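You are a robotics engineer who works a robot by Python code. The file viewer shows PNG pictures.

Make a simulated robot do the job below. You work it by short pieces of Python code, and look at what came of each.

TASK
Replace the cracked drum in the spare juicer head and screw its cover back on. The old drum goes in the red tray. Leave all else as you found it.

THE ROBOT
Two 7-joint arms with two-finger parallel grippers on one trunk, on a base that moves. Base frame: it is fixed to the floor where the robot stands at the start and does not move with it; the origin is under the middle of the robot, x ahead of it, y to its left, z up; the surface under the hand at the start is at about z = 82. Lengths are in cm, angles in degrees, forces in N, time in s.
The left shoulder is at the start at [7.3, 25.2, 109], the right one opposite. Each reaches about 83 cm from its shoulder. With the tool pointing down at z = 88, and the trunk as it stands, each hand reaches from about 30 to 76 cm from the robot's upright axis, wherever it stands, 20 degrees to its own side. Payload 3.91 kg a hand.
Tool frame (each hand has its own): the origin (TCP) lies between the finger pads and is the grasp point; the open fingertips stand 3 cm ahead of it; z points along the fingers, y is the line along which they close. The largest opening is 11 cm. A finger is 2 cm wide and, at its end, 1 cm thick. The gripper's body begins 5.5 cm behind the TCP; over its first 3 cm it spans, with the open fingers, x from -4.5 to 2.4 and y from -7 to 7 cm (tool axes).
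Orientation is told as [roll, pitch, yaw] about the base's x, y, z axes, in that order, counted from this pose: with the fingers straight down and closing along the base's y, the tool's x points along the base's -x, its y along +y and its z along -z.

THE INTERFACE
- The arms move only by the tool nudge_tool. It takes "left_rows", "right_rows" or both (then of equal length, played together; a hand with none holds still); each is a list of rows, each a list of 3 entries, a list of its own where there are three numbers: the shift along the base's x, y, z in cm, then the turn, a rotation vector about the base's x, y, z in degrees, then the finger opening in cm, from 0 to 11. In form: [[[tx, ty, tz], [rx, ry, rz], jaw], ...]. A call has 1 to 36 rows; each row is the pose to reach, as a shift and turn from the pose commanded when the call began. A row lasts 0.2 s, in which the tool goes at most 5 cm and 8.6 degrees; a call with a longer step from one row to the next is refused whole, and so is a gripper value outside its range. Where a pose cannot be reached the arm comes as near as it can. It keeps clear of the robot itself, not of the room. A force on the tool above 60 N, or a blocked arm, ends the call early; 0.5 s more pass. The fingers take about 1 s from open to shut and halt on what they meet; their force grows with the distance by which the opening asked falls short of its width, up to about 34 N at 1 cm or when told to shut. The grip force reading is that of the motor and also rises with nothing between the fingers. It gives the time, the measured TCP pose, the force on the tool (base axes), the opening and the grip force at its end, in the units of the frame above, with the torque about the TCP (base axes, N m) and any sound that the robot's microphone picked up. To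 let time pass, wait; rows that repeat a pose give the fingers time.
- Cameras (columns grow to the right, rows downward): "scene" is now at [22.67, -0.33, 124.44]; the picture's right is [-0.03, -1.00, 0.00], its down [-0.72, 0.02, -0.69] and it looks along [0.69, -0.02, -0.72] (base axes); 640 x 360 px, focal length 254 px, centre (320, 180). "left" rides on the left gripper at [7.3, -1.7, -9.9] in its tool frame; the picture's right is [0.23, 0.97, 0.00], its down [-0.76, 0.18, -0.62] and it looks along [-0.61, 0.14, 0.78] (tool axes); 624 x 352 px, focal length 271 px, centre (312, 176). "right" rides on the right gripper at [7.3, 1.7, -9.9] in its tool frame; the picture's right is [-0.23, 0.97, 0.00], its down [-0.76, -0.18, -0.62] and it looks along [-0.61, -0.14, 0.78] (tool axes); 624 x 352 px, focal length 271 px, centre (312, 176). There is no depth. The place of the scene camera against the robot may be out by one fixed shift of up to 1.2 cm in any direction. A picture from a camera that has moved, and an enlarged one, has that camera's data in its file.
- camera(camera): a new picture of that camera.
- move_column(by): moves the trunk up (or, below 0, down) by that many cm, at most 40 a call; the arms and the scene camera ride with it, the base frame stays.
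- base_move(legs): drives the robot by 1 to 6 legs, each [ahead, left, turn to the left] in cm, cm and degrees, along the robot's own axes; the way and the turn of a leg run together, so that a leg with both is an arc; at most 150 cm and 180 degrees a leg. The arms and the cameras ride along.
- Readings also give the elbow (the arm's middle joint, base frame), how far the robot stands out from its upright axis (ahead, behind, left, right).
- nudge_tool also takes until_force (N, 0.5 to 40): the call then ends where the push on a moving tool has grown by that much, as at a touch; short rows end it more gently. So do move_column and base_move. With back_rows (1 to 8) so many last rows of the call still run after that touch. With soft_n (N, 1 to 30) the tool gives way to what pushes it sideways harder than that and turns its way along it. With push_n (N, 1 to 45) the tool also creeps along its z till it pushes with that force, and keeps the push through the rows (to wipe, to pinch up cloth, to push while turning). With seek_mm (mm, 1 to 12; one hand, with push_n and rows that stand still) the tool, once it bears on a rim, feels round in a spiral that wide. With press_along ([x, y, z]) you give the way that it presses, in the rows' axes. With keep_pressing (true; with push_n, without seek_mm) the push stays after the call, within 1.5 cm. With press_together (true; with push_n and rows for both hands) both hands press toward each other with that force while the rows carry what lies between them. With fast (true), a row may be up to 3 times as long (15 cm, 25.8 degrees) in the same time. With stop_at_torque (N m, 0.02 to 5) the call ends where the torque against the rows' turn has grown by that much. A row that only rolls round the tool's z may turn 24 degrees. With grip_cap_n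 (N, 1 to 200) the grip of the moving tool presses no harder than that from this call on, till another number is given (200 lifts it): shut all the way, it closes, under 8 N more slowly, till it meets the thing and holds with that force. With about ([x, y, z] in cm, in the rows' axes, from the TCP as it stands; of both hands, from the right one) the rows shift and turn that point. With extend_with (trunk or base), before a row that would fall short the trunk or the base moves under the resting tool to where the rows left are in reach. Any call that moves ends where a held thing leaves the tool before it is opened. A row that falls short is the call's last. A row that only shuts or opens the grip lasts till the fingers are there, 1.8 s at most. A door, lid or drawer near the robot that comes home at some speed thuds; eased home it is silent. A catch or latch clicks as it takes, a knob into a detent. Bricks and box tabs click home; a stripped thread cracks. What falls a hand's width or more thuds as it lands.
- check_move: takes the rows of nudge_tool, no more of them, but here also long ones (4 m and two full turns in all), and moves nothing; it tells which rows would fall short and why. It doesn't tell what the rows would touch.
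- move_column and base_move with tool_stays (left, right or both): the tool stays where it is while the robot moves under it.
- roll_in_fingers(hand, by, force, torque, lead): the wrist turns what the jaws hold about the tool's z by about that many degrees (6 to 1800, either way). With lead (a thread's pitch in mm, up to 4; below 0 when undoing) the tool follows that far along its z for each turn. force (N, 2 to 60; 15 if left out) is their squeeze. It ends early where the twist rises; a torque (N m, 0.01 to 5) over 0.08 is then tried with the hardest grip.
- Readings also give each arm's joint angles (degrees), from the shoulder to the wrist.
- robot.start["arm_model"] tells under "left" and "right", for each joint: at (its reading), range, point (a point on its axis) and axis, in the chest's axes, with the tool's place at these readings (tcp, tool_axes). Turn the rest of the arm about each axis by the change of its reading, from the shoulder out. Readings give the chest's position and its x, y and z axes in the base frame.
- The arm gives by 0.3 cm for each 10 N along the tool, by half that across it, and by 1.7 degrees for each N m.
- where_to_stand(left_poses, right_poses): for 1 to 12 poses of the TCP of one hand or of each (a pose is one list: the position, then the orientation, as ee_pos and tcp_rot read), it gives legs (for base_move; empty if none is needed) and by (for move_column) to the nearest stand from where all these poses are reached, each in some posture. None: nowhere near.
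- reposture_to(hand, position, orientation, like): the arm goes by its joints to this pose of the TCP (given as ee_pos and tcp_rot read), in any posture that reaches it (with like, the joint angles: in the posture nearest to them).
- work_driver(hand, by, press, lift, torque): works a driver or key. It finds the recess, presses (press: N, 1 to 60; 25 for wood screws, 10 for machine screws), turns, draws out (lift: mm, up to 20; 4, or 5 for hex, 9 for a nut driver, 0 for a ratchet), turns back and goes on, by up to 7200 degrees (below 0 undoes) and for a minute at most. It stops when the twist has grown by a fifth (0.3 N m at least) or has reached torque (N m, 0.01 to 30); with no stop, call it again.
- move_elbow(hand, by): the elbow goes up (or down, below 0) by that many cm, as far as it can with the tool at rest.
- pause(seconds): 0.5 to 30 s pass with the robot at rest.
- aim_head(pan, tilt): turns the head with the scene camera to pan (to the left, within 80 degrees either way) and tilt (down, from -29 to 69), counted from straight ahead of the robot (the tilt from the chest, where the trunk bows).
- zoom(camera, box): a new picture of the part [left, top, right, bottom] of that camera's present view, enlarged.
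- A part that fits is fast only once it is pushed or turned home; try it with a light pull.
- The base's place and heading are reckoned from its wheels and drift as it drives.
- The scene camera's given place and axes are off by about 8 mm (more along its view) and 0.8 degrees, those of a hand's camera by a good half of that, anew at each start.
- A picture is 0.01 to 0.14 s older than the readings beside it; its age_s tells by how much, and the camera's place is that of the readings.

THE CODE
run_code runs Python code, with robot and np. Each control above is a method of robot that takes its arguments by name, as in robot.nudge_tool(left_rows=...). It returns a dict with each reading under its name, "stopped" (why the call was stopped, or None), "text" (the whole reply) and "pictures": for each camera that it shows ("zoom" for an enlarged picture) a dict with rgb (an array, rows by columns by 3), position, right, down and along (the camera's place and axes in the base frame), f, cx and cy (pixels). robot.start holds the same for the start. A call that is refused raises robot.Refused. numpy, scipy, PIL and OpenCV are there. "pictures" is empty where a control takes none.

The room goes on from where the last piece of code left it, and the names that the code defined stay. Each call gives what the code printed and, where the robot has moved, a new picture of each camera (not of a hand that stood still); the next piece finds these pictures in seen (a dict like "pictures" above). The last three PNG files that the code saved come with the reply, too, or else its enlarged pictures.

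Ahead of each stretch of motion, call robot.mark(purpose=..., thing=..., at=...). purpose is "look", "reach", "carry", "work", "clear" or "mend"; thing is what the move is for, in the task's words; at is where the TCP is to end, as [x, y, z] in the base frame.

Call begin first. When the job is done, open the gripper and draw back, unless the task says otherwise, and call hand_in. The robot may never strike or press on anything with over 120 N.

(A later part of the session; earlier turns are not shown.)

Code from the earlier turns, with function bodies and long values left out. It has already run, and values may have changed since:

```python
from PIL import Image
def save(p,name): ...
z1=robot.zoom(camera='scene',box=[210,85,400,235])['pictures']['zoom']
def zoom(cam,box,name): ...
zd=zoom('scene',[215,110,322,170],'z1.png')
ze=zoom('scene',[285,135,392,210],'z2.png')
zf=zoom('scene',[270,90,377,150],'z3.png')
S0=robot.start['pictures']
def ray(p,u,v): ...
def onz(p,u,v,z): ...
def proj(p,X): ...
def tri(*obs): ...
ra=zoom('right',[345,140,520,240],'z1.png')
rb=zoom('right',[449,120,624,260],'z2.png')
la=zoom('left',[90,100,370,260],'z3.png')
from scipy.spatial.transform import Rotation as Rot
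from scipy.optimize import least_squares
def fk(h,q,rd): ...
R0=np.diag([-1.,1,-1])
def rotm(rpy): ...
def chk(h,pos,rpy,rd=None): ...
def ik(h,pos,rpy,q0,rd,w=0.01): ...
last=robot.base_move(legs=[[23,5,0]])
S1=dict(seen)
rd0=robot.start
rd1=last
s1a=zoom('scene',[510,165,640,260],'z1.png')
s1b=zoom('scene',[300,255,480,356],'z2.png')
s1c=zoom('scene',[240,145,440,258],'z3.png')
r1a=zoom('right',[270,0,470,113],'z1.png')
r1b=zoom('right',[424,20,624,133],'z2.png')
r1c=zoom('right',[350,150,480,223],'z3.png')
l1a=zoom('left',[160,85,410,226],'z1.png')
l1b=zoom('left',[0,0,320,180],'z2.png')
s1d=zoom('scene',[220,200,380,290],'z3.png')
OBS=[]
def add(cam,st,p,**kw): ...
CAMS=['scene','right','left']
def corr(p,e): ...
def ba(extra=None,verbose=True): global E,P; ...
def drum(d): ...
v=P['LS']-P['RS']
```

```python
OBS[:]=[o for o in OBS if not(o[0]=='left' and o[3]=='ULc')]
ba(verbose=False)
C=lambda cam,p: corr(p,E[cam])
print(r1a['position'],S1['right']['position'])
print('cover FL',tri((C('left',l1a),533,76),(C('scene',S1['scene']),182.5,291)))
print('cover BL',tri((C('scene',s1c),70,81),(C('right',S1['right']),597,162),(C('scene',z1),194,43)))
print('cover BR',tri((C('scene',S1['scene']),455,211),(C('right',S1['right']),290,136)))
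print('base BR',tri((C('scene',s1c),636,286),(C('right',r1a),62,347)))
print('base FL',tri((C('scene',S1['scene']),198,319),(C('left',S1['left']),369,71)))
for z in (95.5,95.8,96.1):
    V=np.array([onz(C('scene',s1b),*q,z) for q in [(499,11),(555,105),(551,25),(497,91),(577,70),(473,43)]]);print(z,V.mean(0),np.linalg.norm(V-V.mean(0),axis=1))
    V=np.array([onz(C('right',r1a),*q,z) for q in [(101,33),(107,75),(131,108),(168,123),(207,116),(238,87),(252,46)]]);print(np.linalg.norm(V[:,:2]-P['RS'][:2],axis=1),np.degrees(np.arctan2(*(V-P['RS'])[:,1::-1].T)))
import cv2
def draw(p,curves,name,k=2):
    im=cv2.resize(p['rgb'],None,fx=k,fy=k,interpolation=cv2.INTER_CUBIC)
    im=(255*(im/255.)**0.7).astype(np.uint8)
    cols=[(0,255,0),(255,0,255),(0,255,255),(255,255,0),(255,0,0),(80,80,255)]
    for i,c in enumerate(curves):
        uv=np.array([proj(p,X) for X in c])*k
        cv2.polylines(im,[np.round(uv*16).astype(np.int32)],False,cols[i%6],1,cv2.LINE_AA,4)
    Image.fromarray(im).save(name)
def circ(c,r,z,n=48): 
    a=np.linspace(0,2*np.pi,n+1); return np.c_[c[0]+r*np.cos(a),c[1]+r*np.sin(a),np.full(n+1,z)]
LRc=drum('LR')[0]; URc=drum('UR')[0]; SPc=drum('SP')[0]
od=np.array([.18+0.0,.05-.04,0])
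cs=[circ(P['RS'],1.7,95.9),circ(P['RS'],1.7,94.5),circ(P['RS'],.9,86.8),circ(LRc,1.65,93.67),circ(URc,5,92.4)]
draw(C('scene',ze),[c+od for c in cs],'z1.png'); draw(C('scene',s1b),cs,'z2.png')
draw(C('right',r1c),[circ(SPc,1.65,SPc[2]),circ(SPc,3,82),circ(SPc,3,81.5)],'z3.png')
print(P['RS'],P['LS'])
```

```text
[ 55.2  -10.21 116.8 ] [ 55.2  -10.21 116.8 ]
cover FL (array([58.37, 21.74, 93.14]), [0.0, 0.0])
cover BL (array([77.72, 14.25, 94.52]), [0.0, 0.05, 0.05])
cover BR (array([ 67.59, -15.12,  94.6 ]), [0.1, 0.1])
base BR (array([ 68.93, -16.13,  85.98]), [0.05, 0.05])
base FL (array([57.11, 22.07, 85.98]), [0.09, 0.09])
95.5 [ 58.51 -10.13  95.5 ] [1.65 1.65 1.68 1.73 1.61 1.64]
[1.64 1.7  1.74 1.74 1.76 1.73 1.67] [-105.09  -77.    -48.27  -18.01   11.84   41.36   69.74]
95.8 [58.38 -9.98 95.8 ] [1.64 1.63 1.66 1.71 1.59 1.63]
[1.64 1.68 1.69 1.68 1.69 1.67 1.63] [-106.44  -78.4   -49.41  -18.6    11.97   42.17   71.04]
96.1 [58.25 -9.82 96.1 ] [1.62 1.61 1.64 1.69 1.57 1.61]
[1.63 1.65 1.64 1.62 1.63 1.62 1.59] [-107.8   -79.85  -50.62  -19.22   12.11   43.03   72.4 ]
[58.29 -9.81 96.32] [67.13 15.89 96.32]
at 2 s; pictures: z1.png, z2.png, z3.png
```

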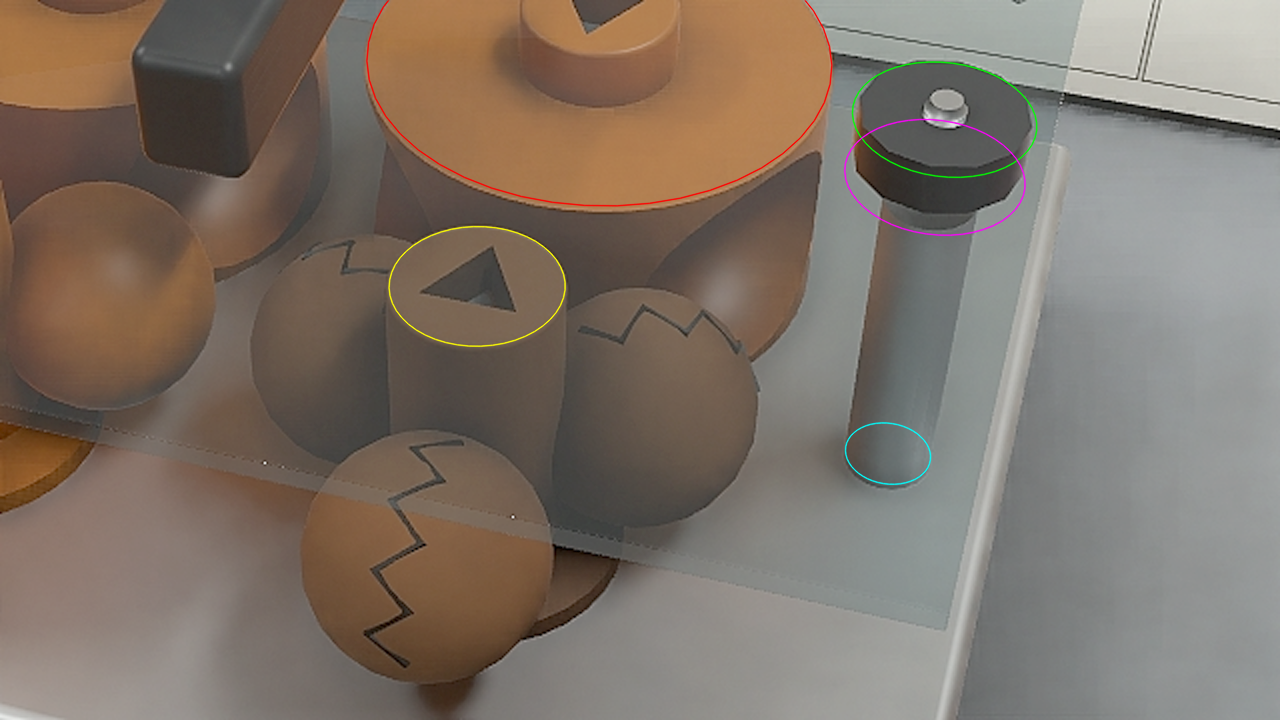

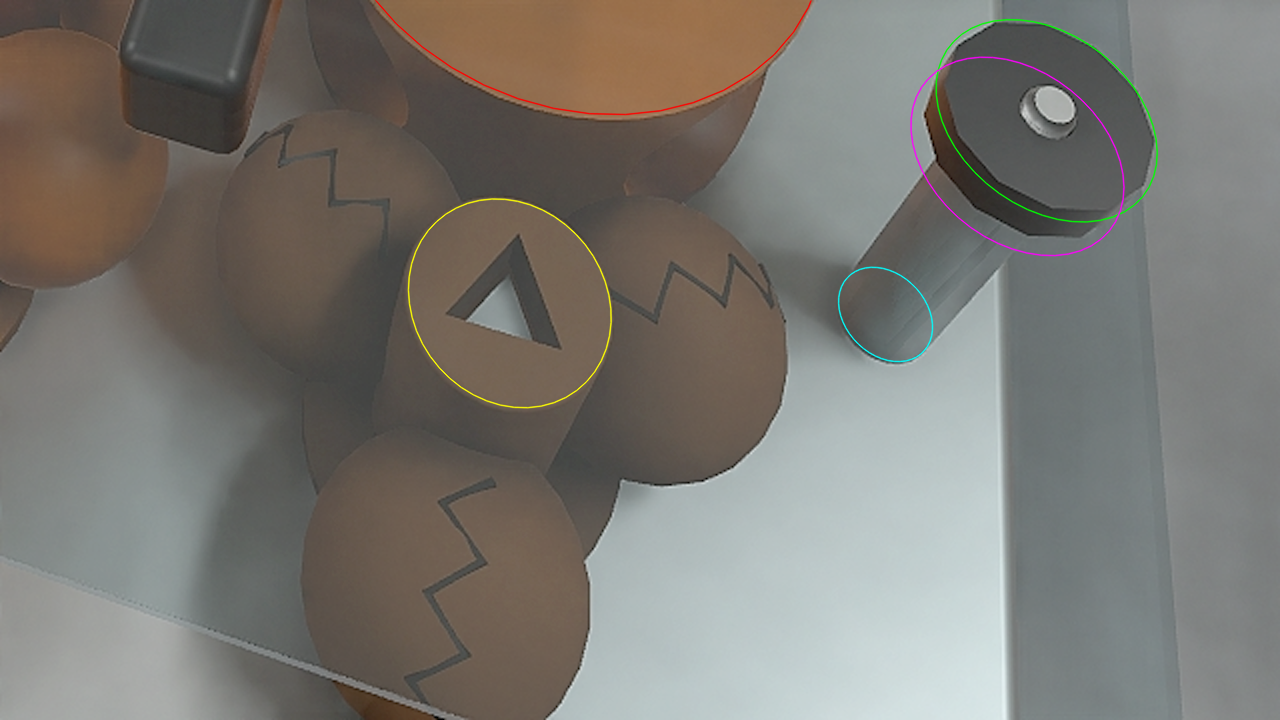

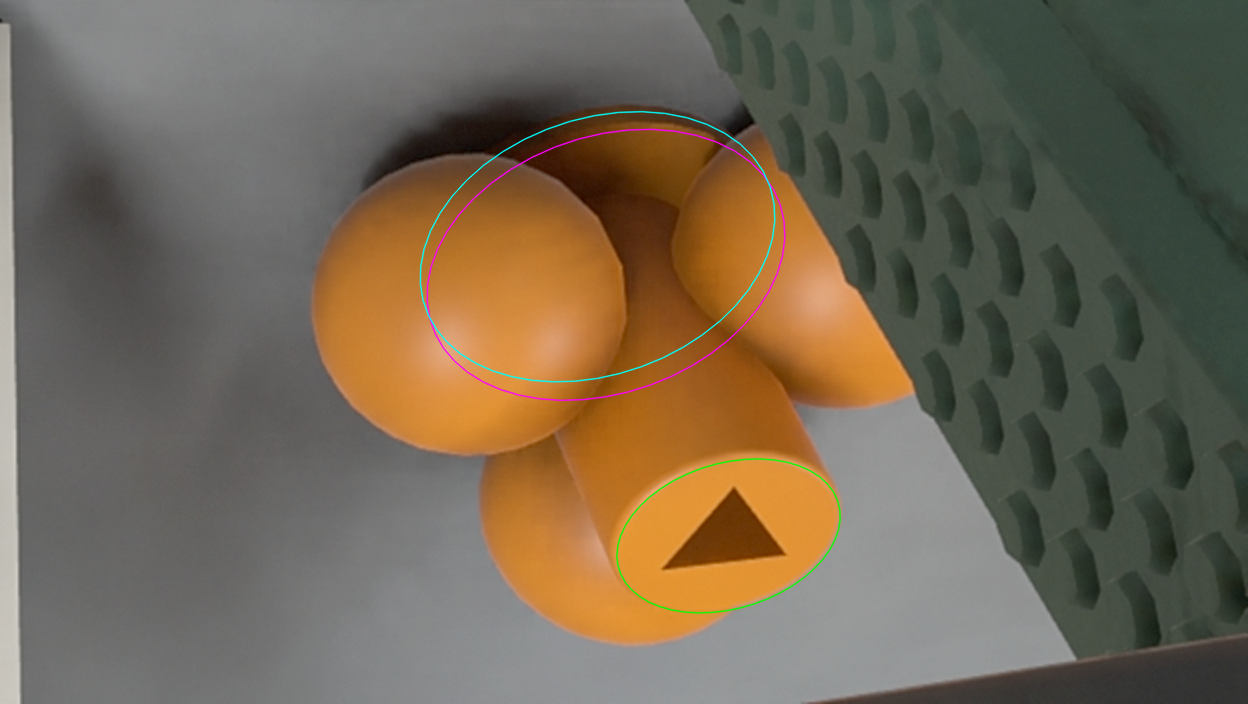

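```python
V=np.array([onz(C('left',l1a),*q,96.05) for q in [(256,299),(263,317),(282,331),(307,333),(330,326),(345,310),(347,291)]]);print(np.degrees(np.arctan2(*(V-P['LS'])[:,1::-1].T))%30)
from scipy.spatial.transform import Slerp
CMD={}
def sync(h,rd=None,jaw=None):
    rd=rd or last
    CMD[h]=[np.array(rd[h+'_ee_pos'],float),rotm(rd[h+'_tcp_rot']),jaw if jaw is not None else (CMD[h][2] if h in CMD else rd[h+'_finger_gap'])]
sync('left');sync('right')
def path(h,wps,blend=3.0):
    # wps: (pos,rpy,jaw); dense path with rounded corners
    Ps=[CMD[h][0]]+[np.array(w[0],float) for w in wps]
    Rs=[CMD[h][1]]; Js=[CMD[h][2]]
    for w in wps:
        Rs.append(Rs[-1] if w[1] is None else (np.array(w[1]) if np.ndim(w[1])==2 else rotm(w[1]))); Js.append(Js[-1] if w[2] is None else w[2])
    rv=[Rot.from_matrix(R@Rs[0].T).as_rotvec(degrees=True) for R in Rs]
    K=np.array([np.r_[p-Ps[0],r,j] for p,r,j in zip(Ps,rv,Js)])
    pts=[K[0]]
    for i in range(1,len(K)-1):
        la_=max(np.linalg.norm((K[i]-K[i-1])[:3]),1e-6); lb_=max(np.linalg.norm((K[i+1]-K[i])[:3]),1e-6)
        a=K[i]+(K[i-1]-K[i])*min(.5,blend/la_); b=K[i]+(K[i+1]-K[i])*min(.5,blend/lb_)
        for t in np.linspace(0,1,9): pts.append((1-t)**2*a+2*t*(1-t)*K[i]+t*t*b)
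    pts.append(K[-1]); return np.array(pts)
def mkrows(spec,v=3.5,w=7.5,blend=3.0,nmin=3):
    D={};N=nmin
    for h,wps in spec.items():
        pts=path(h,wps,blend); d=np.diff(pts,axis=0)
        c=np.maximum.reduce([np.linalg.norm(d[:,:3],axis=1)/v,np.linalg.norm(d[:,3:6],axis=1)/w,np.abs(d[:,6])/2.2])+1e-9
        s=np.r_[0,np.cumsum(c)]; D[h]=(pts,s); N=max(N,int(np.ceil(s[-1]))+2)
    vel=np.minimum(1,np.minimum(np.arange(1,N+1),np.arange(N,0,-1))/3.); u=np.cumsum(vel)/vel.sum()
    out={}
    for h,(pts,s) in D.items():
        Q=np.array([np.interp(u*s[-1],s,pts[:,k]) for k in range(7)]).T
        out[h+'_rows']=[[q[:3].round(3).tolist(),q[3:6].round(3).tolist(),float(np.clip(round(q[6],2),0,11))] for q in Q]
    return out
def show(r,hs=('left','right')):
    print('stopped:',r['stopped'],'t',r['time_s'],[l for l in r['text'].split('\n') if not l.startswith(('left_','right_','time_s','trunk','robot x','stands','chest','head pan'))])
    for h in hs: print(' ',h,r[h+'_ee_pos'],r[h+'_tcp_rot'],'F',r[h+'_contact_force'],'T',r[h+'_ft_torque'],'gap',r[h+'_finger_gap'],'gf',r[h+'_grasp_force'],'q',r[h+'_joint angles'])
def play(rows,**kw):
    global last
    last=robot.nudge_tool(**rows,**kw)
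    for k,rs in rows.items():
        h=k[:-5]
        if last['stopped'] or 'push_n' in kw or 'soft_n' in kw: sync(h,jaw=rs[-1][2])
        else: CMD[h]=[CMD[h][0]+rs[-1][0],Rot.from_rotvec(rs[-1][1],degrees=True).as_matrix()@CMD[h][1],rs[-1][2]]
    show(last,[k[:-5] for k in rows]); return last
def go(v=3.5,w=7.5,blend=3.0,left=None,right=None,nmin=3,**kw):
    spec={h:x for h,x in (('left',left),('right',right)) if x}
    rows=mkrows(spec,v,w,blend,nmin)
    t=robot.check_move(**rows)['text']
    if 'every row is in reach' not in t: raise RuntimeError(t)
    return play(rows,**kw)
robot.mark(purpose='reach',thing='cover nuts',at=[58.3,-9.8,100.8])
go(right=[([58.29,-9.81,100.8],[0,0,-34.2],5.0)],left=[([67.13,15.89,100.8],[0,0,-34.2],5.0)],v=2.5)
```

```text
[11.91 14.37 16.16 16.3  18.82 24.87 28.07]
stopped: None t 4.0 ["left joints allow a turn about the tool's z of: [220.0, -130.0]", "right joints allow a turn about the tool's z of: [240.0, -120.0]"]
  left [66.98, 15.88, 100.76] [0.0, 0.0, -34.3] F [0.1, -0.3, 0.0] T [0.0, 0.01, 0.01] gap 4.98 gf 0.0 q [127.9, 31.9, -79.6, 111.7, 101.3, -100.9, 47.2]
  right [58.3, -9.99, 101.01] [0.0, -0.2, -34.2] F [-0.2, -0.1, -0.3] T [0.01, -0.01, 0.02] gap 4.97 gf 0.0 q [133.9, 42.1, -81.5, 131.4, -71.0, 96.4, -54.6]
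at 4 s; pictures: scene, right, left
```

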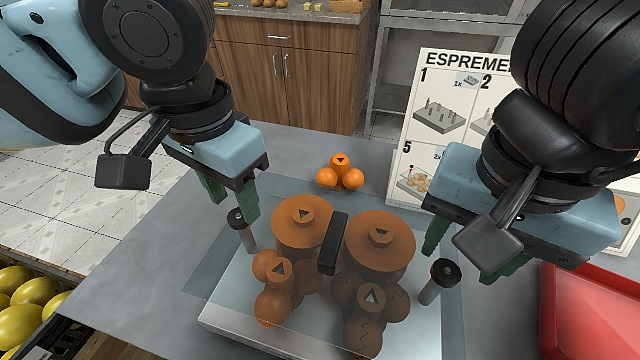

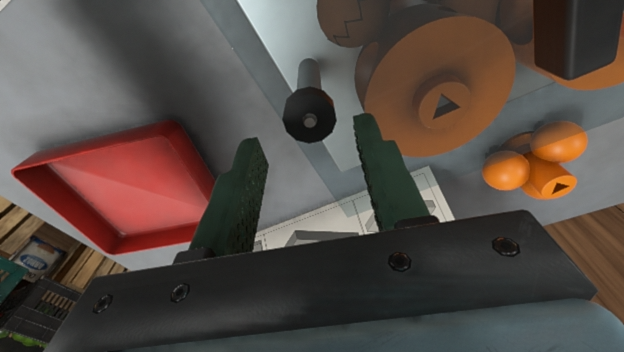

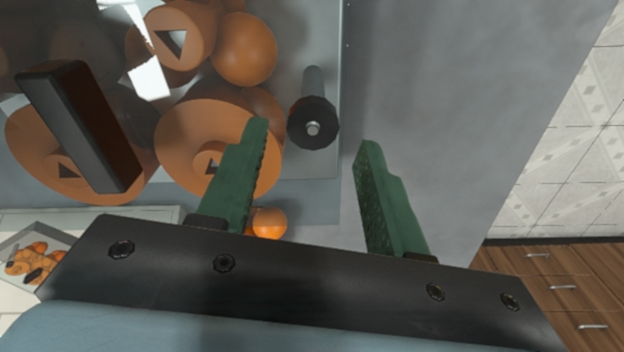

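```python
S2=dict(seen); rd2=last
def tool2base(h,X,rd=None):
    rd=rd or last
    return (rotm(rd[h+'_tcp_rot'])@np.array(X,float).T).T+rd[h+'_ee_pos']
def tips(h,rd=None,w=0.7):
    rd=rd or last; g=rd[h+'_finger_gap']/2
    return [tool2base(h,[[-1,s*g,0],[-w,s*g,3],[w,s*g,3],[1,s*g,0]],rd) for s in (1,-1)]
r2a=zoom('right',[210,65,410,178],'t.png'); l2a=zoom('left',[210,70,410,183],'t.png')
r2b=zoom('right',[400,80,600,205],'z3.png')
draw(C('right',r2a),tips('right')+[circ(P['RS'],1.63,96.05),circ(P['RS'],.3,96.32)],'z1.png')
draw(C('left',l2a),tips('left')+[circ(P['LS'],1.63,96.05),circ(P['LS'],.3,96.32)],'z2.png')
```

```text
at 4 s; pictures: z3.png, z1.png, z2.png
```

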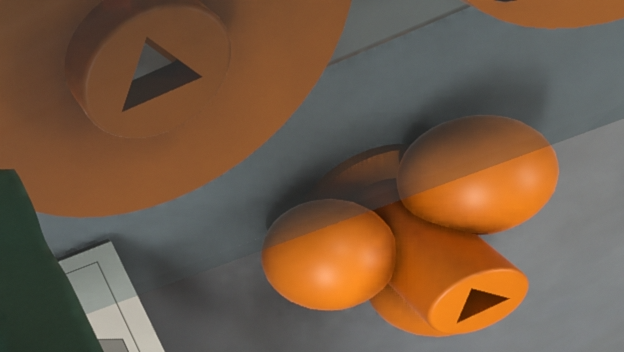

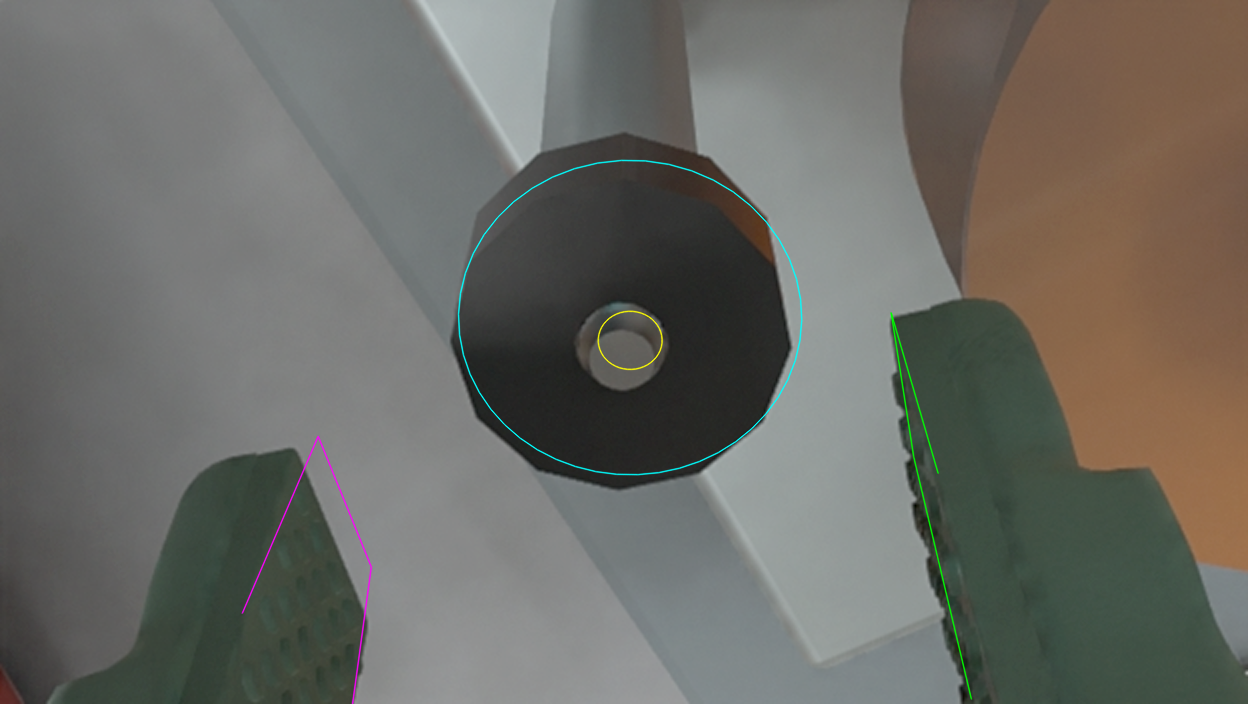

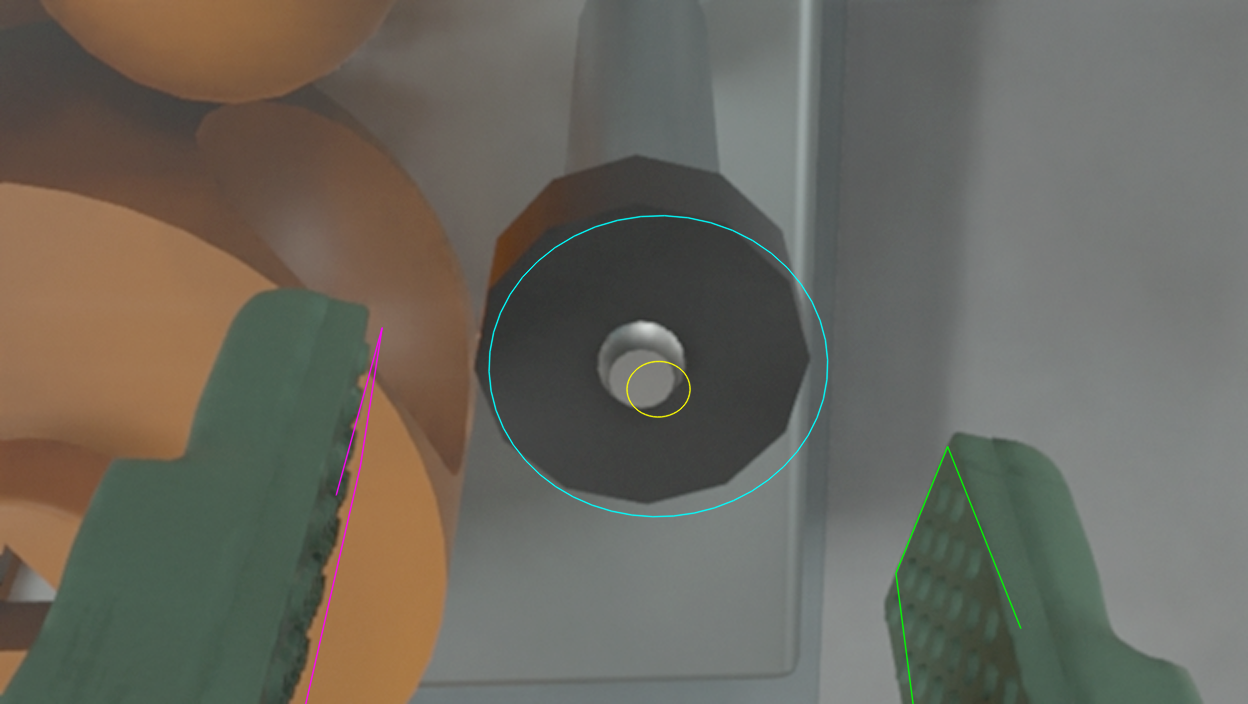

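```python
l2b=zoom('left',[0,15,300,200],'z1.png')
s2a=zoom('scene',[170,160,330,250],'z2.png')
s2b=zoom('scene',[390,210,550,300],'z3.png')
```

```text
at 4 s; pictures: z1.png, z2.png, z3.png
```

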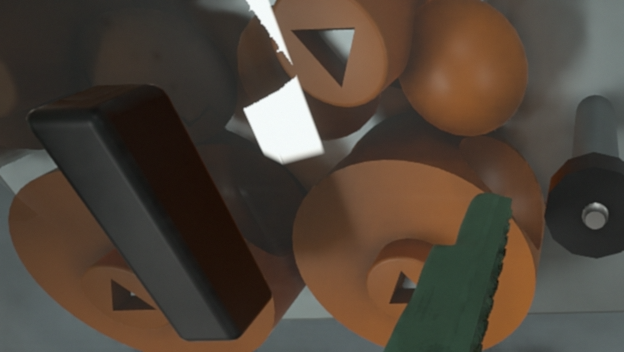

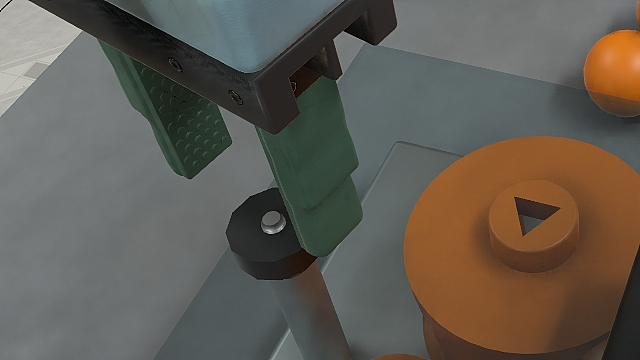

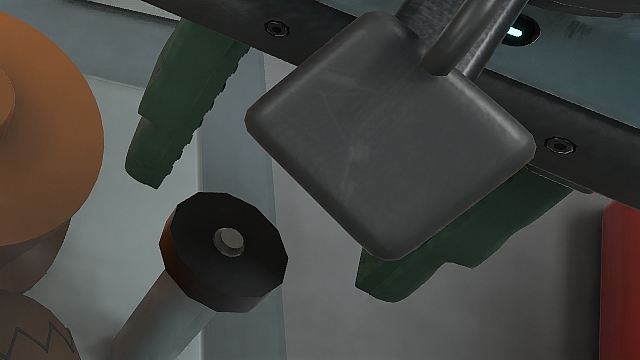

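```python
add('right',2,r2a,RS=(311,180))
add('left',2,l2a,LS=(320.5,189.5))
add('right',2,r2b,URa=(203,76),URb=(121,112),URc=(147,37),SPa=(510,298),SPb=(456,323),SPc=(471,288))
add('left',2,l2b,LLa=(356,28),LLb=(342,87),LLc=(291,30),LS=(595,217.5),ULc=(401,270),ULb=(389,303),URc=(110,278),URb=(112,311))
add('scene',2,s2a,LS=(272,218.5),ULa=(514,196),ULb=(561,207),ULc=(524,236))
add('scene',2,s2b,RS=(232,239))
RD={0:rd0,1:rd1,2:rd2}
FO=[] # cam,st,pic,hand,sy,sx,uv
FO+=[('right',2,r2a,'right',1,1,(445.5,158)),('right',2,r2a,'right',-1,1,(148,224.5)),('right',2,r2a,'right',-1,-1,(183.5,307.5))]
FO+=[('left',2,l2a,'left',-1,1,(184,153)),('left',2,l2a,'left',1,1,(477,216.5)),('left',2,l2a,'left',1,-1,(442.5,300.5))]
FO+=[('scene',2,s2a,'left',1,1,(190,179)),('scene',2,s2a,'left',1,-1,(232,143)),('scene',2,s2b,'right',1,1,(158,189))]
FO+=[('left',1,l1a,'left',-1,1,(123,55)),('left',1,l1a,'left',1,-1,(599,229)),('right',1,r1a,'right',1,1,(446,320)),('left',1,l1a,'left',-1,-1,(124,134))]
FO+=[('scene',1,s1a,'right',-1,-1,(205,86)),('scene',1,s1a,'right',-1,1,(243,137))]
def ba(extra=None,verbose=True):
    global E,P,NZ,FG
    names=sorted({o[3] for o in OBS})
    keys=sorted({(o[0],o[1]) for o in OBS}|{(o[3],o[1]) for o in FO}|{(o[0],o[1]) for o in FO})
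    X0=[]
    for n in names:
        ob=[(corr(o[2],E[o[0]]),*o[4]) for o in OBS if o[3]==n]
        X0.append(P[n] if n in P else (tri(*ob)[0] if len({tuple(np.round(o[0]['position'])) for o in ob})>1 else onz(*ob[0],93)))
    nk=6*len(keys)
    x0=np.r_[np.concatenate([E[c] for c in CAMS]),np.zeros(3),[.9,.1,3],np.zeros(nk),np.ravel(X0)]
    def un(x): return {c:x[6*i:6*i+6] for i,c in enumerate(CAMS)},x[18:21],x[21:24],dict(zip(keys,x[24:24+nk].reshape(-1,6))),dict(zip(names,x[24+nk:].reshape(-1,3)))
    def f(x):
        E,od,fg,NZ,P=un(x); res=[]; cache={}
        Rz=Rot.from_rotvec([0,0,od[2]],degrees=True).as_matrix()
        RN={k:Rot.from_rotvec(v[3:],degrees=True).as_matrix() for k,v in NZ.items()}
        def cm(cam,st,p):
            if id(p) not in cache:
                q=corr(p,E[cam]); q['position']=q['position']+NZ[cam,st][:3]
                for a in ('right','down','along'): q[a]=RN[cam,st]@q[a]
                cache[id(p)]=q
            return cache[id(p)]
        for cam,st,p,n,uv in OBS:
            X=P[n]
            if st==0: X=Rz@X+[od[0],od[1],0]
            res+=list((proj(cm(cam,st,p),X)-uv)/np.hypot(1.0,p['f']*0.0007))
        for cam,st,p,h,sy,sx,uv in FO:
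            X=tool2base(h,[sx*fg[0],sy*(RD[st][h+'_finger_gap']/2+fg[1]),fg[2]],RD[st])+NZ[h,st][:3]
            res+=list((proj(cm(cam,st,p),X)-uv)/2.5)
        res+=list(E['scene']/[.6,.6,.8,.6,.6,.6])+list(E['right']/.3)+list(E['left']/.3)+list(od/[.5,.5,.4])+list((fg-[.9,.1,3])/[.2,.2,.05])
        for k,v in NZ.items(): res+=list(v/([.08]*3+[.08]*3 if k[0]!='scene' else [.03]*6))
        res.append((P['LS'][2]-P['RS'][2])/0.03)
        for d in ('UL','UR','LL','LR','SP'):
            res+=[(P[d+'a'][2]-P[d+'b'][2])/.02,(P[d+'a'][2]-P[d+'c'][2])/.02]
        res+=[(P['ULa'][2]-P['URa'][2])/.03,(P['LLa'][2]-P['LRa'][2])/.03]
        if extra: res+=list(extra(P,E))
        return np.array(res)
    s=least_squares(f,x0,loss='soft_l1',f_scale=2,max_nfev=15)
    E,od,FG,NZ,P=un(s.x)
    sd=np.sqrt(np.diag(np.linalg.pinv(s.jac.T@s.jac))); SD=un(sd)[-1]
    if verbose:
        print('rms',np.sqrt(np.mean(s.fun[:2*len(OBS)]**2)),'od',od,'fg',FG)
        for c in CAMS: print(c,E[c])
        for k in keys: print(k,NZ[k])
        for n in names:
            if n[:2] not in ('UL','UR','LL'): print(n,P[n],SD[n])
        for i,o in enumerate(OBS+FO):
            if np.abs(s.fun[2*i:2*i+2]).max()>2: print('big',o[0],o[1],o[3:],s.fun[2*i:2*i+2])
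ba()
for d in ('LR','SP'): print(d,drum(d))
print(CMD['left'][0],CMD['right'][0])
```

```text
rms 0.4675056204369433 od [ 0.03  0.11 -0.04] fg [0.93 0.07 3.  ]
scene [-0.46 -0.45  0.13 -0.18 -0.61  0.45]
right [ 0.07 -0.13  0.05  0.    0.31  0.37]
left [-0.03 -0.41 -0.15 -0.    0.03 -0.22]
('left', 1) [-0.07 -0.03  0.04 -0.    0.03 -0.  ]
('left', 2) [ 0.06 -0.   -0.01 -0.02 -0.03  0.01]
('right', 0) [-0.01 -0.   -0.02 -0.01  0.01  0.  ]
('right', 1) [ 0.07 -0.   -0.    0.04  0.02  0.03]
('right', 2) [-0.05  0.03 -0.02 -0.03 -0.03 -0.04]
('scene', 0) [ 0.   -0.    0.01 -0.   -0.01  0.  ]
('scene', 1) [ 0.   -0.   -0.01  0.    0.   -0.01]
('scene', 2) [-0.    0.   -0.   -0.    0.    0.01]
LRa [56.19  0.17 93.82] [0.07 0.06 0.11]
LRb [57.4  -1.25 93.82] [0.07 0.06 0.12]
LRc [55.55 -1.6  93.82] [0.07 0.06 0.12]
LS [66.9  15.93 96.44] [0.08 0.06 0.11]
RS [58.11 -9.64 96.44] [0.07 0.07 0.11]
SPa [86.99  0.67 88.59] [0.21 0.09 0.19]
SPb [86.86 -1.2  88.59] [0.21 0.09 0.19]
SPc [85.31 -0.16 88.59] [0.2  0.08 0.19]
LR (array([56.38, -0.89, 93.82]), array([ 100.05,  -19.34, -139.75]), np.float64(-19.680601905528178), array([1.08, 1.08, 1.09]))
SP (array([86.39, -0.23, 88.59]), array([ 56.  , -64.2 , 176.12]), np.float64(55.970757805052386), array([1.09, 1.08, 1.08]))
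[ 67.13  15.89 100.8 ] [ 58.29  -9.81 100.8 ]
at 4 s; pictures: none, as the robot has not moved
```

```python
CMD['right'][0]=np.array([58.27,-9.92,100.94]); CMD['left'][0]=np.array([67.05,15.87,100.78])
robot.mark(purpose='reach',thing='cover nuts',at=[58.11,-9.64,98.2])
go(right=[([58.11,-9.64,98.2],None,4.4)],left=[([66.9,15.93,98.2],None,4.4)],v=1.0,until_force=5)
r3a=zoom('right',[210,95,410,208],'t.png'); l3a=zoom('left',[210,95,410,208],'t.png')
draw(C('right',r3a),tips('right',w=.93)+[circ(P['RS'],1.63,96.17),circ(P['RS'],.3,96.44),circ(P['RS'],1.63,94.97)],'z1.png')
draw(C('left',l3a),tips('left',w=.93)+[circ(P['LS'],1.63,96.17),circ(P['LS'],.3,96.44),circ(P['LS'],1.63,94.97)],'z2.png')
RD[3]=last
```

```text
stopped: None t 5.6 ["left joints allow a turn about the tool's z of: [220.0, -120.0]", "right joints allow a turn about the tool's z of: [230.0, -120.0]"]
  left [66.82, 16.05, 98.16] [-0.1, 0.2, -34.2] F [0.1, 0.8, 0.5] T [-0.01, 0.01, 0.0] gap 4.37 gf 0.1 q [125.3, 32.5, -80.9, 113.3, 98.7, -99.2, 47.7]
  right [58.24, -9.54, 98.07] [-0.1, -0.2, -34.1] F [-0.1, 0.2, -0.3] T [0.0, -0.01, -0.01] gap 4.38 gf 0.0 q [130.6, 41.6, -83.5, 133.1, -75.5, 94.5, -53.3]
at 6 s; pictures: scene, right, left, t.png, z1.png, z2.png
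```

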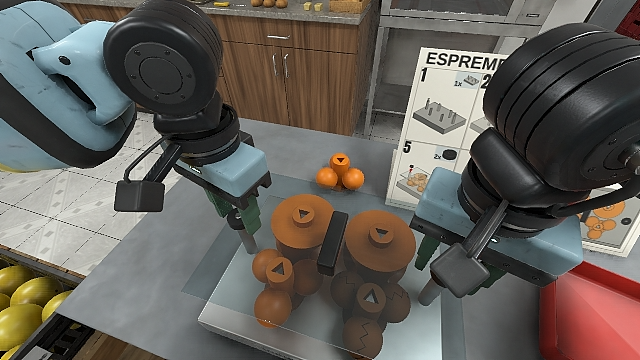

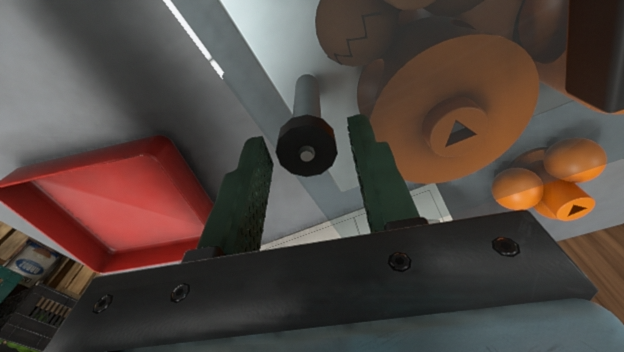

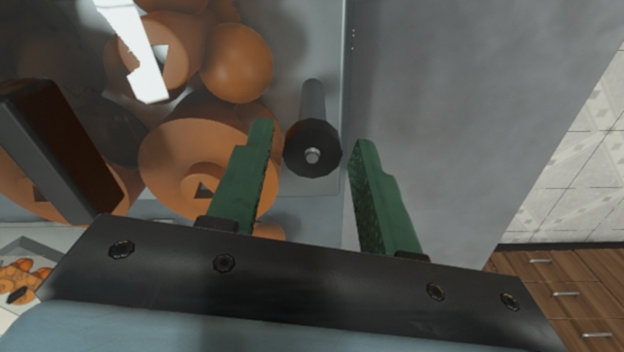

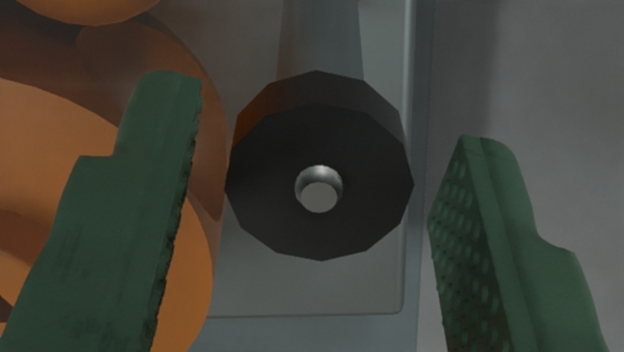

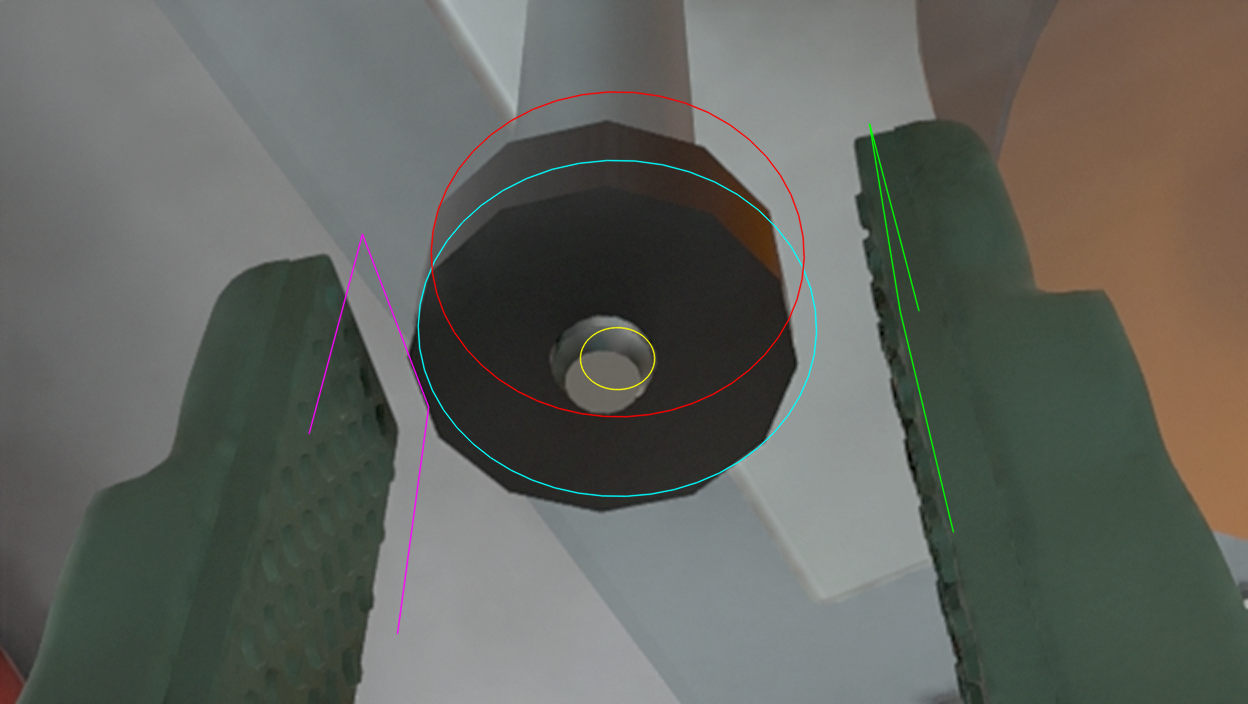

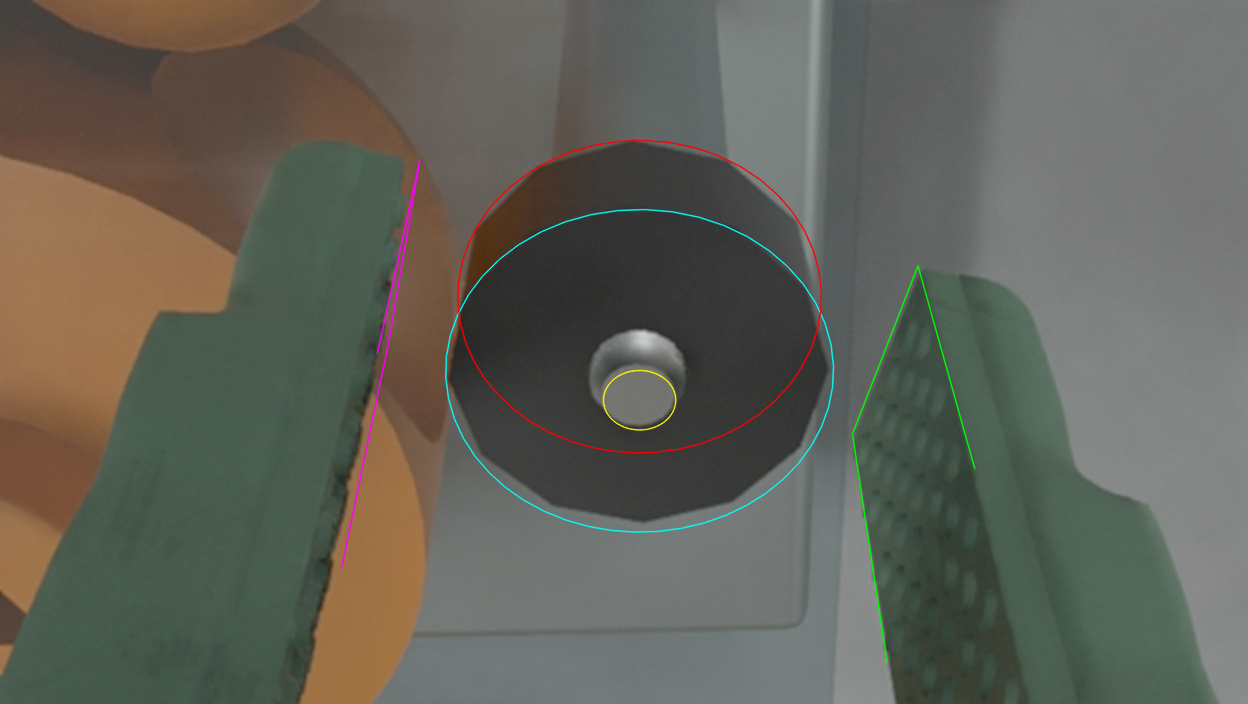

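```python
def camtool(h,p,rd):
    R=rotm(rd[h+'_tcp_rot']); return R.T@(p['position']-np.array(rd[h+'_ee_pos'])), R.T@np.array([p['right'],p['down'],p['along']]).T
np.set_printoptions(precision=3,suppress=True)
for st,p in ((0,ra),(1,r1a),(2,r2a),(3,r3a)):
    a,b=camtool('right',p,RD[st]); print(st,a,b.T.ravel(),p['f'],p['cx'],p['cy'])
for st,p in ((0,la),(1,l1a),(2,l2a),(3,l3a)):
    a,b=camtool('left',p,RD[st]); print(st,a,b.T.ravel(),p['f'],p['cx'],p['cy'])
for cam,st,p,h,sy,sx,uv in FO:
    X=tool2base(h,[sx*FG[0],sy*(RD[st][h+'_finger_gap']/2+FG[1]),FG[2]],RD[st])
    print(cam,st,h,sy,sx,proj(C(cam,p),X)-uv)
```

```text
0 [ 7.32  1.71 -9.87] [-0.226  0.974 -0.    -0.762 -0.177 -0.623 -0.607 -0.141  0.782] 954.6 -112.2 126.7
1 [ 7.483  1.697 -9.94 ] [-0.228  0.974  0.    -0.761 -0.178 -0.624 -0.607 -0.142  0.782] 844.8 131.3 548.2
2 [ 7.41   1.809 -9.756] [-0.229  0.974 -0.001 -0.761 -0.179 -0.623 -0.607 -0.142  0.782] 844.8 318.2 345.8
3 [ 7.349  1.577 -9.918] [-0.229  0.974  0.001 -0.763 -0.179 -0.622 -0.605 -0.143  0.783] 844.8 318.2 252.3
0 [ 7.333 -1.913 -9.976] [ 0.227  0.974  0.002 -0.763  0.179 -0.622 -0.606  0.14   0.783] 596.6 492.4 167.2
1 [ 7.32  -1.765 -9.926] [ 0.229  0.974  0.001 -0.762  0.18  -0.622 -0.606  0.142  0.783] 676.9 379.4 227.2
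2 [ 7.318 -1.748 -9.84 ] [ 0.228  0.974 -0.001 -0.761  0.178 -0.624 -0.607  0.143  0.781] 844.8 318.2 330.2
3 [ 7.3   -1.799 -9.921] [ 0.226  0.974 -0.002 -0.762  0.176 -0.623 -0.607  0.142  0.782] 844.8 318.2 252.3
right 2 right 1 1 [-1.997  1.614]
right 2 right -1 1 [-1.267 -0.514]
right 2 right -1 -1 [-1.075  2.017]
left 2 left -1 1 [-0.876  1.759]
left 2 left 1 1 [-0.337  0.568]
left 2 left 1 -1 [-0.208  0.3  ]
scene 2 left 1 1 [-0.715  1.448]
scene 2 left 1 -1 [-1.532  1.448]
scene 2 right 1 1 [ 1.011 -1.347]
left 1 left -1 1 [ 1.371 -0.436]
left 1 left 1 -1 [-0.339 -2.039]
right 1 right 1 1 [ 3.857 -1.173]
left 1 left -1 -1 [ 0.027 -1.044]
scene 1 right -1 -1 [-1.111  2.234]
scene 1 right -1 1 [1.213 2.151]
at 6 s; pictures: none, as the robot has not moved
```

```python
np.set_printoptions(precision=2,suppress=True)
def ortho(M):
    U,_,Vt=np.linalg.svd(M); return U@Vt
MNT={'right':(np.array([7.33,1.72,-9.9]),ortho(np.array([[-.228,.974,0],[-.762,-.178,-.623],[-.6065,-.142,.782]]).T)),
     'left':(np.array([7.33,-1.72,-9.9]),ortho(np.array([[.228,.974,0],[-.762,.178,-.623],[-.6065,.142,.782]]).T))}
def tcp_from(h,p):
    R=ortho(np.array([p['right'],p['down'],p['along']]).T)@MNT[h][1].T
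    return p['position']-R@MNT[h][0],R
def rpy(R): return Rot.from_matrix(R@R0.T).as_euler('xyz',degrees=True)
def fixrd(rd,**pics):
    rd=dict(rd)
    for h,p in pics.items():
        t,R=tcp_from(h,p); rd[h+'_ee_pos']=t; rd[h+'_tcp_rot']=rpy(R)
    return rd
RD[0]=fixrd(RD[0],left=la,right=ra);RD[1]=fixrd(RD[1],left=l1a,right=r1a);RD[2]=fixrd(RD[2],left=l2a,right=r2a);RD[3]=fixrd(RD[3],left=l3a,right=r3a)
for s in range(4): print(s,[(RD[s][h+'_ee_pos'],RD[s][h+'_tcp_rot']) for h in ('left','right')])
add('right',3,r3a,RS=(301.5,191)); add('left',3,l3a,LS=(319,197))
FO+=[('right',3,r3a,'right',1,1,(427,69.5)),('right',3,r3a,'right',-1,1,(164,127)),('right',3,r3a,'right',-1,-1,(199,214))]
FO+=[('left',3,l3a,'left',-1,1,(201.5,79)),('left',3,l3a,'left',1,1,(462,134.5)),('left',3,l3a,'left',1,-1,(427,221))]
ba()
for h,n in (('left','LS'),('right','RS')): print(h,P[n]-RD[3][h+'_ee_pos']-NZ[h,3][:3])
```

```text
0 [(array([ 34.67,  11.55, 103.48]), array([-0.04, -0.03, -0.03])), (array([ 39.81, -16.8 , 106.94]), array([ 0.02, -0.01,  0.09]))]
1 [(array([ 57.64,  16.63, 103.4 ]), array([ 0.03, -0.05, -0.03])), (array([ 62.53, -11.95, 106.91]), array([-0.02, -0.04, -0.09]))]
2 [(array([ 66.99,  15.86, 100.71]), array([  0.06,  -0.06, -34.27])), (array([ 58.29,  -9.87, 100.87]), array([  0.04,  -0.22, -34.25]))]
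3 [(array([66.8 , 15.97, 98.18]), array([  0.  ,   0.21, -34.3 ])), (array([58.13, -9.64, 98.08]), array([ -0.11,  -0.11, -34.15]))]
rms 0.4509131674256167 od [-0.04  0.04 -0.05] fg [0.94 0.09 3.  ]
scene [-0.58 -0.38  0.11 -0.13 -0.44  0.49]
right [ 0.1  -0.3   0.01 -0.08  0.31  0.5 ]
left [-0.06 -0.4  -0.22  0.    0.01 -0.16]
('left', 1) [-0.09 -0.    0.02 -0.02  0.03 -0.01]
('left', 2) [ 0.03 -0.01  0.01 -0.   -0.02  0.02]
('left', 3) [ 0.02 -0.02  0.02 -0.   -0.01  0.01]
('right', 0) [-0.   -0.01 -0.02 -0.01  0.01 -0.01]
('right', 1) [ 0.1   0.02 -0.01 -0.   -0.01  0.01]
('right', 2) [-0.06 -0.06  0.02 -0.   -0.04 -0.02]
('right', 3) [-0.01  0.08 -0.04  0.03  0.    0.01]
('scene', 0) [ 0.    0.    0.01  0.   -0.01  0.  ]
('scene', 1) [-0.   -0.   -0.    0.    0.   -0.01]
('scene', 2) [ 0.    0.   -0.01 -0.    0.    0.01]
LRa [56.11  0.21 93.92] [0.06 0.06 0.11]
LRb [57.31 -1.21 93.92] [0.06 0.06 0.11]
LRc [55.46 -1.54 93.92] [0.06 0.06 0.11]
LS [66.81 15.91 96.52] [0.07 0.05 0.1 ]
RS [58.01 -9.56 96.53] [0.06 0.06 0.1 ]
SPa [86.74  0.64 88.78] [0.2  0.08 0.18]
SPb [86.6  -1.22 88.78] [0.2  0.08 0.18]
SPc [85.06 -0.18 88.78] [0.19 0.08 0.18]
left [-0.01 -0.05 -1.68]
right [-0.1  0.  -1.5]
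at 6 s; pictures: none, as the robot has not moved
```

```python
robot.mark(purpose='work',thing='right cover nut',at=[58.1,-9.6,99.5])
last=robot.roll_in_fingers(hand='right',by=-360,force=15,torque=1.0,lead=-1.25)
show(last,['right'])
r4a=zoom('right',[210,95,410,208],'z1.png'); print(tcp_from('right',r4a)[0])
```

```text
stopped: None t 24.3 ['fingers rolled: -360.0', 'strokes: 4']
  right [58.01, -9.5, 98.29] [-0.3, -0.1, -33.9] F [0.0, -0.4, 0.1] T [0.02, -0.02, 0.0] gap 4.71 gf 0.0 q [115.3, 38.2, -66.5, 133.1, -78.9, 107.8, -50.4]
[57.86 -9.52 98.25]
at 24 s; pictures: scene, right, z1.png
```

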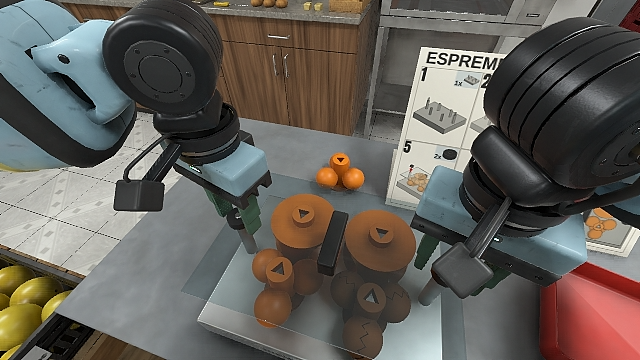

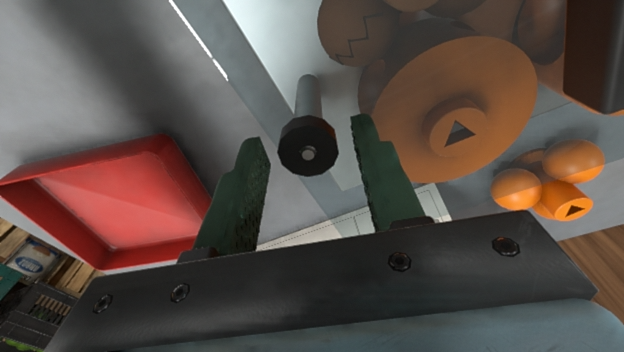

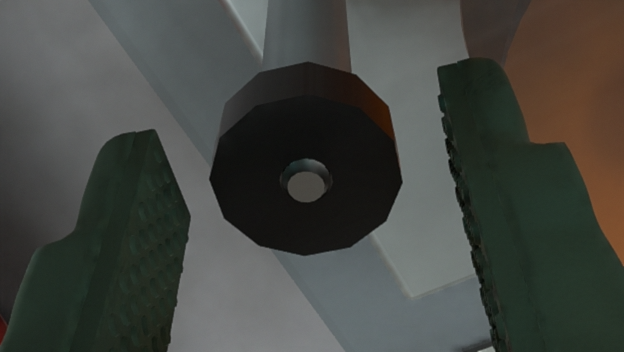

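```python
last=robot.roll_in_fingers(hand='right',by=-1800,force=15,lead=-1.25)
show(last,['right'])
r4b=zoom('right',[210,95,410,208],'z1.png'); print(tcp_from('right',r4b)[0])
```

```text
stopped: it has come off its thread and is still held t 59.5 ['fingers rolled: -820.0', 'strokes: 6', 'stopped: it has come off its thread and is still held']
  right [57.93, -9.54, 99.21] [-0.6, 0.2, 66.0] F [0.3, 0.8, -0.1] T [0.01, 0.0, -0.01] gap 2.97 gf 11.9 q [114.2, 36.9, -63.0, 133.0, -78.2, 110.8, -149.2]
[57.95 -9.63 99.05]
at 59 s; pictures: scene, right, z1.png
```

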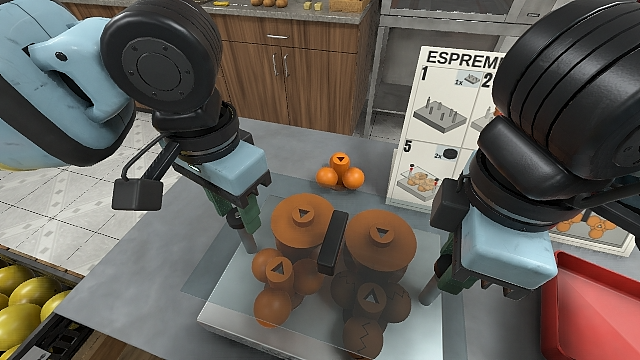

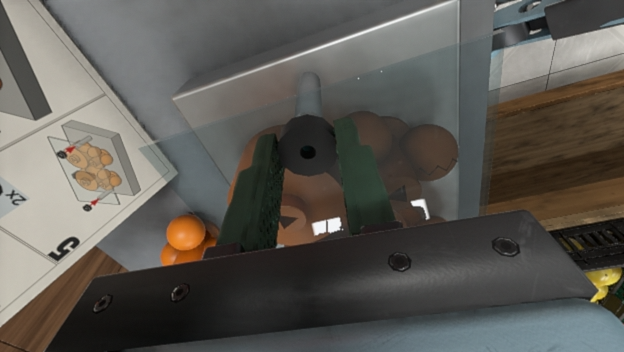

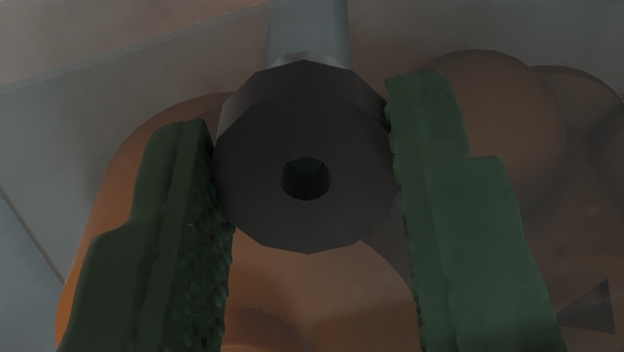

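```python
print('tray BL',tri((C('scene',S1['scene']),558,252),(C('right',S1['right']),136,118)))
print('tray FL',onz(C('scene',S0['scene']),444,214,85.3),onz(C('scene',S0['scene']),465,161,85.3),onz(C('scene',S0['scene']),573,190,85.3),onz(C('scene',S0['scene']),576,259,85.3))
def csync(h,jaw=None):
    p=robot.zoom(camera=h,box=[210,95,410,208])['pictures']['zoom']
    t,R=tcp_from(h,p); CMD[h]=[t,R,CMD[h][2] if jaw is None else jaw]; return p
csync('right',2.5)
NR=np.array([59.0,-23.3])
robot.mark(purpose='carry',thing='right cover nut',at=[*NR,84.7])
x,y,z=CMD['right'][0]
go(right=[([x,y,102.5],None,2.5),([*NR,101.5],[0,0,10],2.5),([*NR,94],[0,0,-19],2.5),([*NR,85.8],[0,0,-19],2.5)],blend=2.0,v=3.0,w=8)
if not last['stopped']:
    go(right=[([*NR,84.0],None,2.5)],v=0.2,until_force=3)
r5a=zoom('right',[210,95,410,208],'z1.png'); print(tcp_from('right',r5a)[0])
```

```text
tray BL (array([ 65.11, -34.91,  85.22]), [0.02, 0.02])
tray FL [ 50.72 -23.75  85.3 ] [ 65.19 -34.06  85.3 ] [ 55.49 -52.08  85.3 ] [ 40.9  -41.81  85.3 ]
stopped: stopped in row 4 (right hand): the held thing left the tool; the commanded pose is now the measured one t 60.8 ["right joints allow a turn about the tool's z of: [320.0, -30.0]", 'stopped in row 4 (right hand): the held thing left the tool; the commanded pose is now the measured one']
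  right [58.37, -13.69, 102.26] [-0.5, 0.1, 49.4] F [0.2, -0.6, -0.1] T [0.03, -0.04, -0.01] gap 2.49 gf 0.0 q [127.5, 47.6, -71.0, 132.4, -70.2, 104.6, -141.4]
[ 58.29 -13.66 102.14]
at 61 s; pictures: scene, right, z1.png
```

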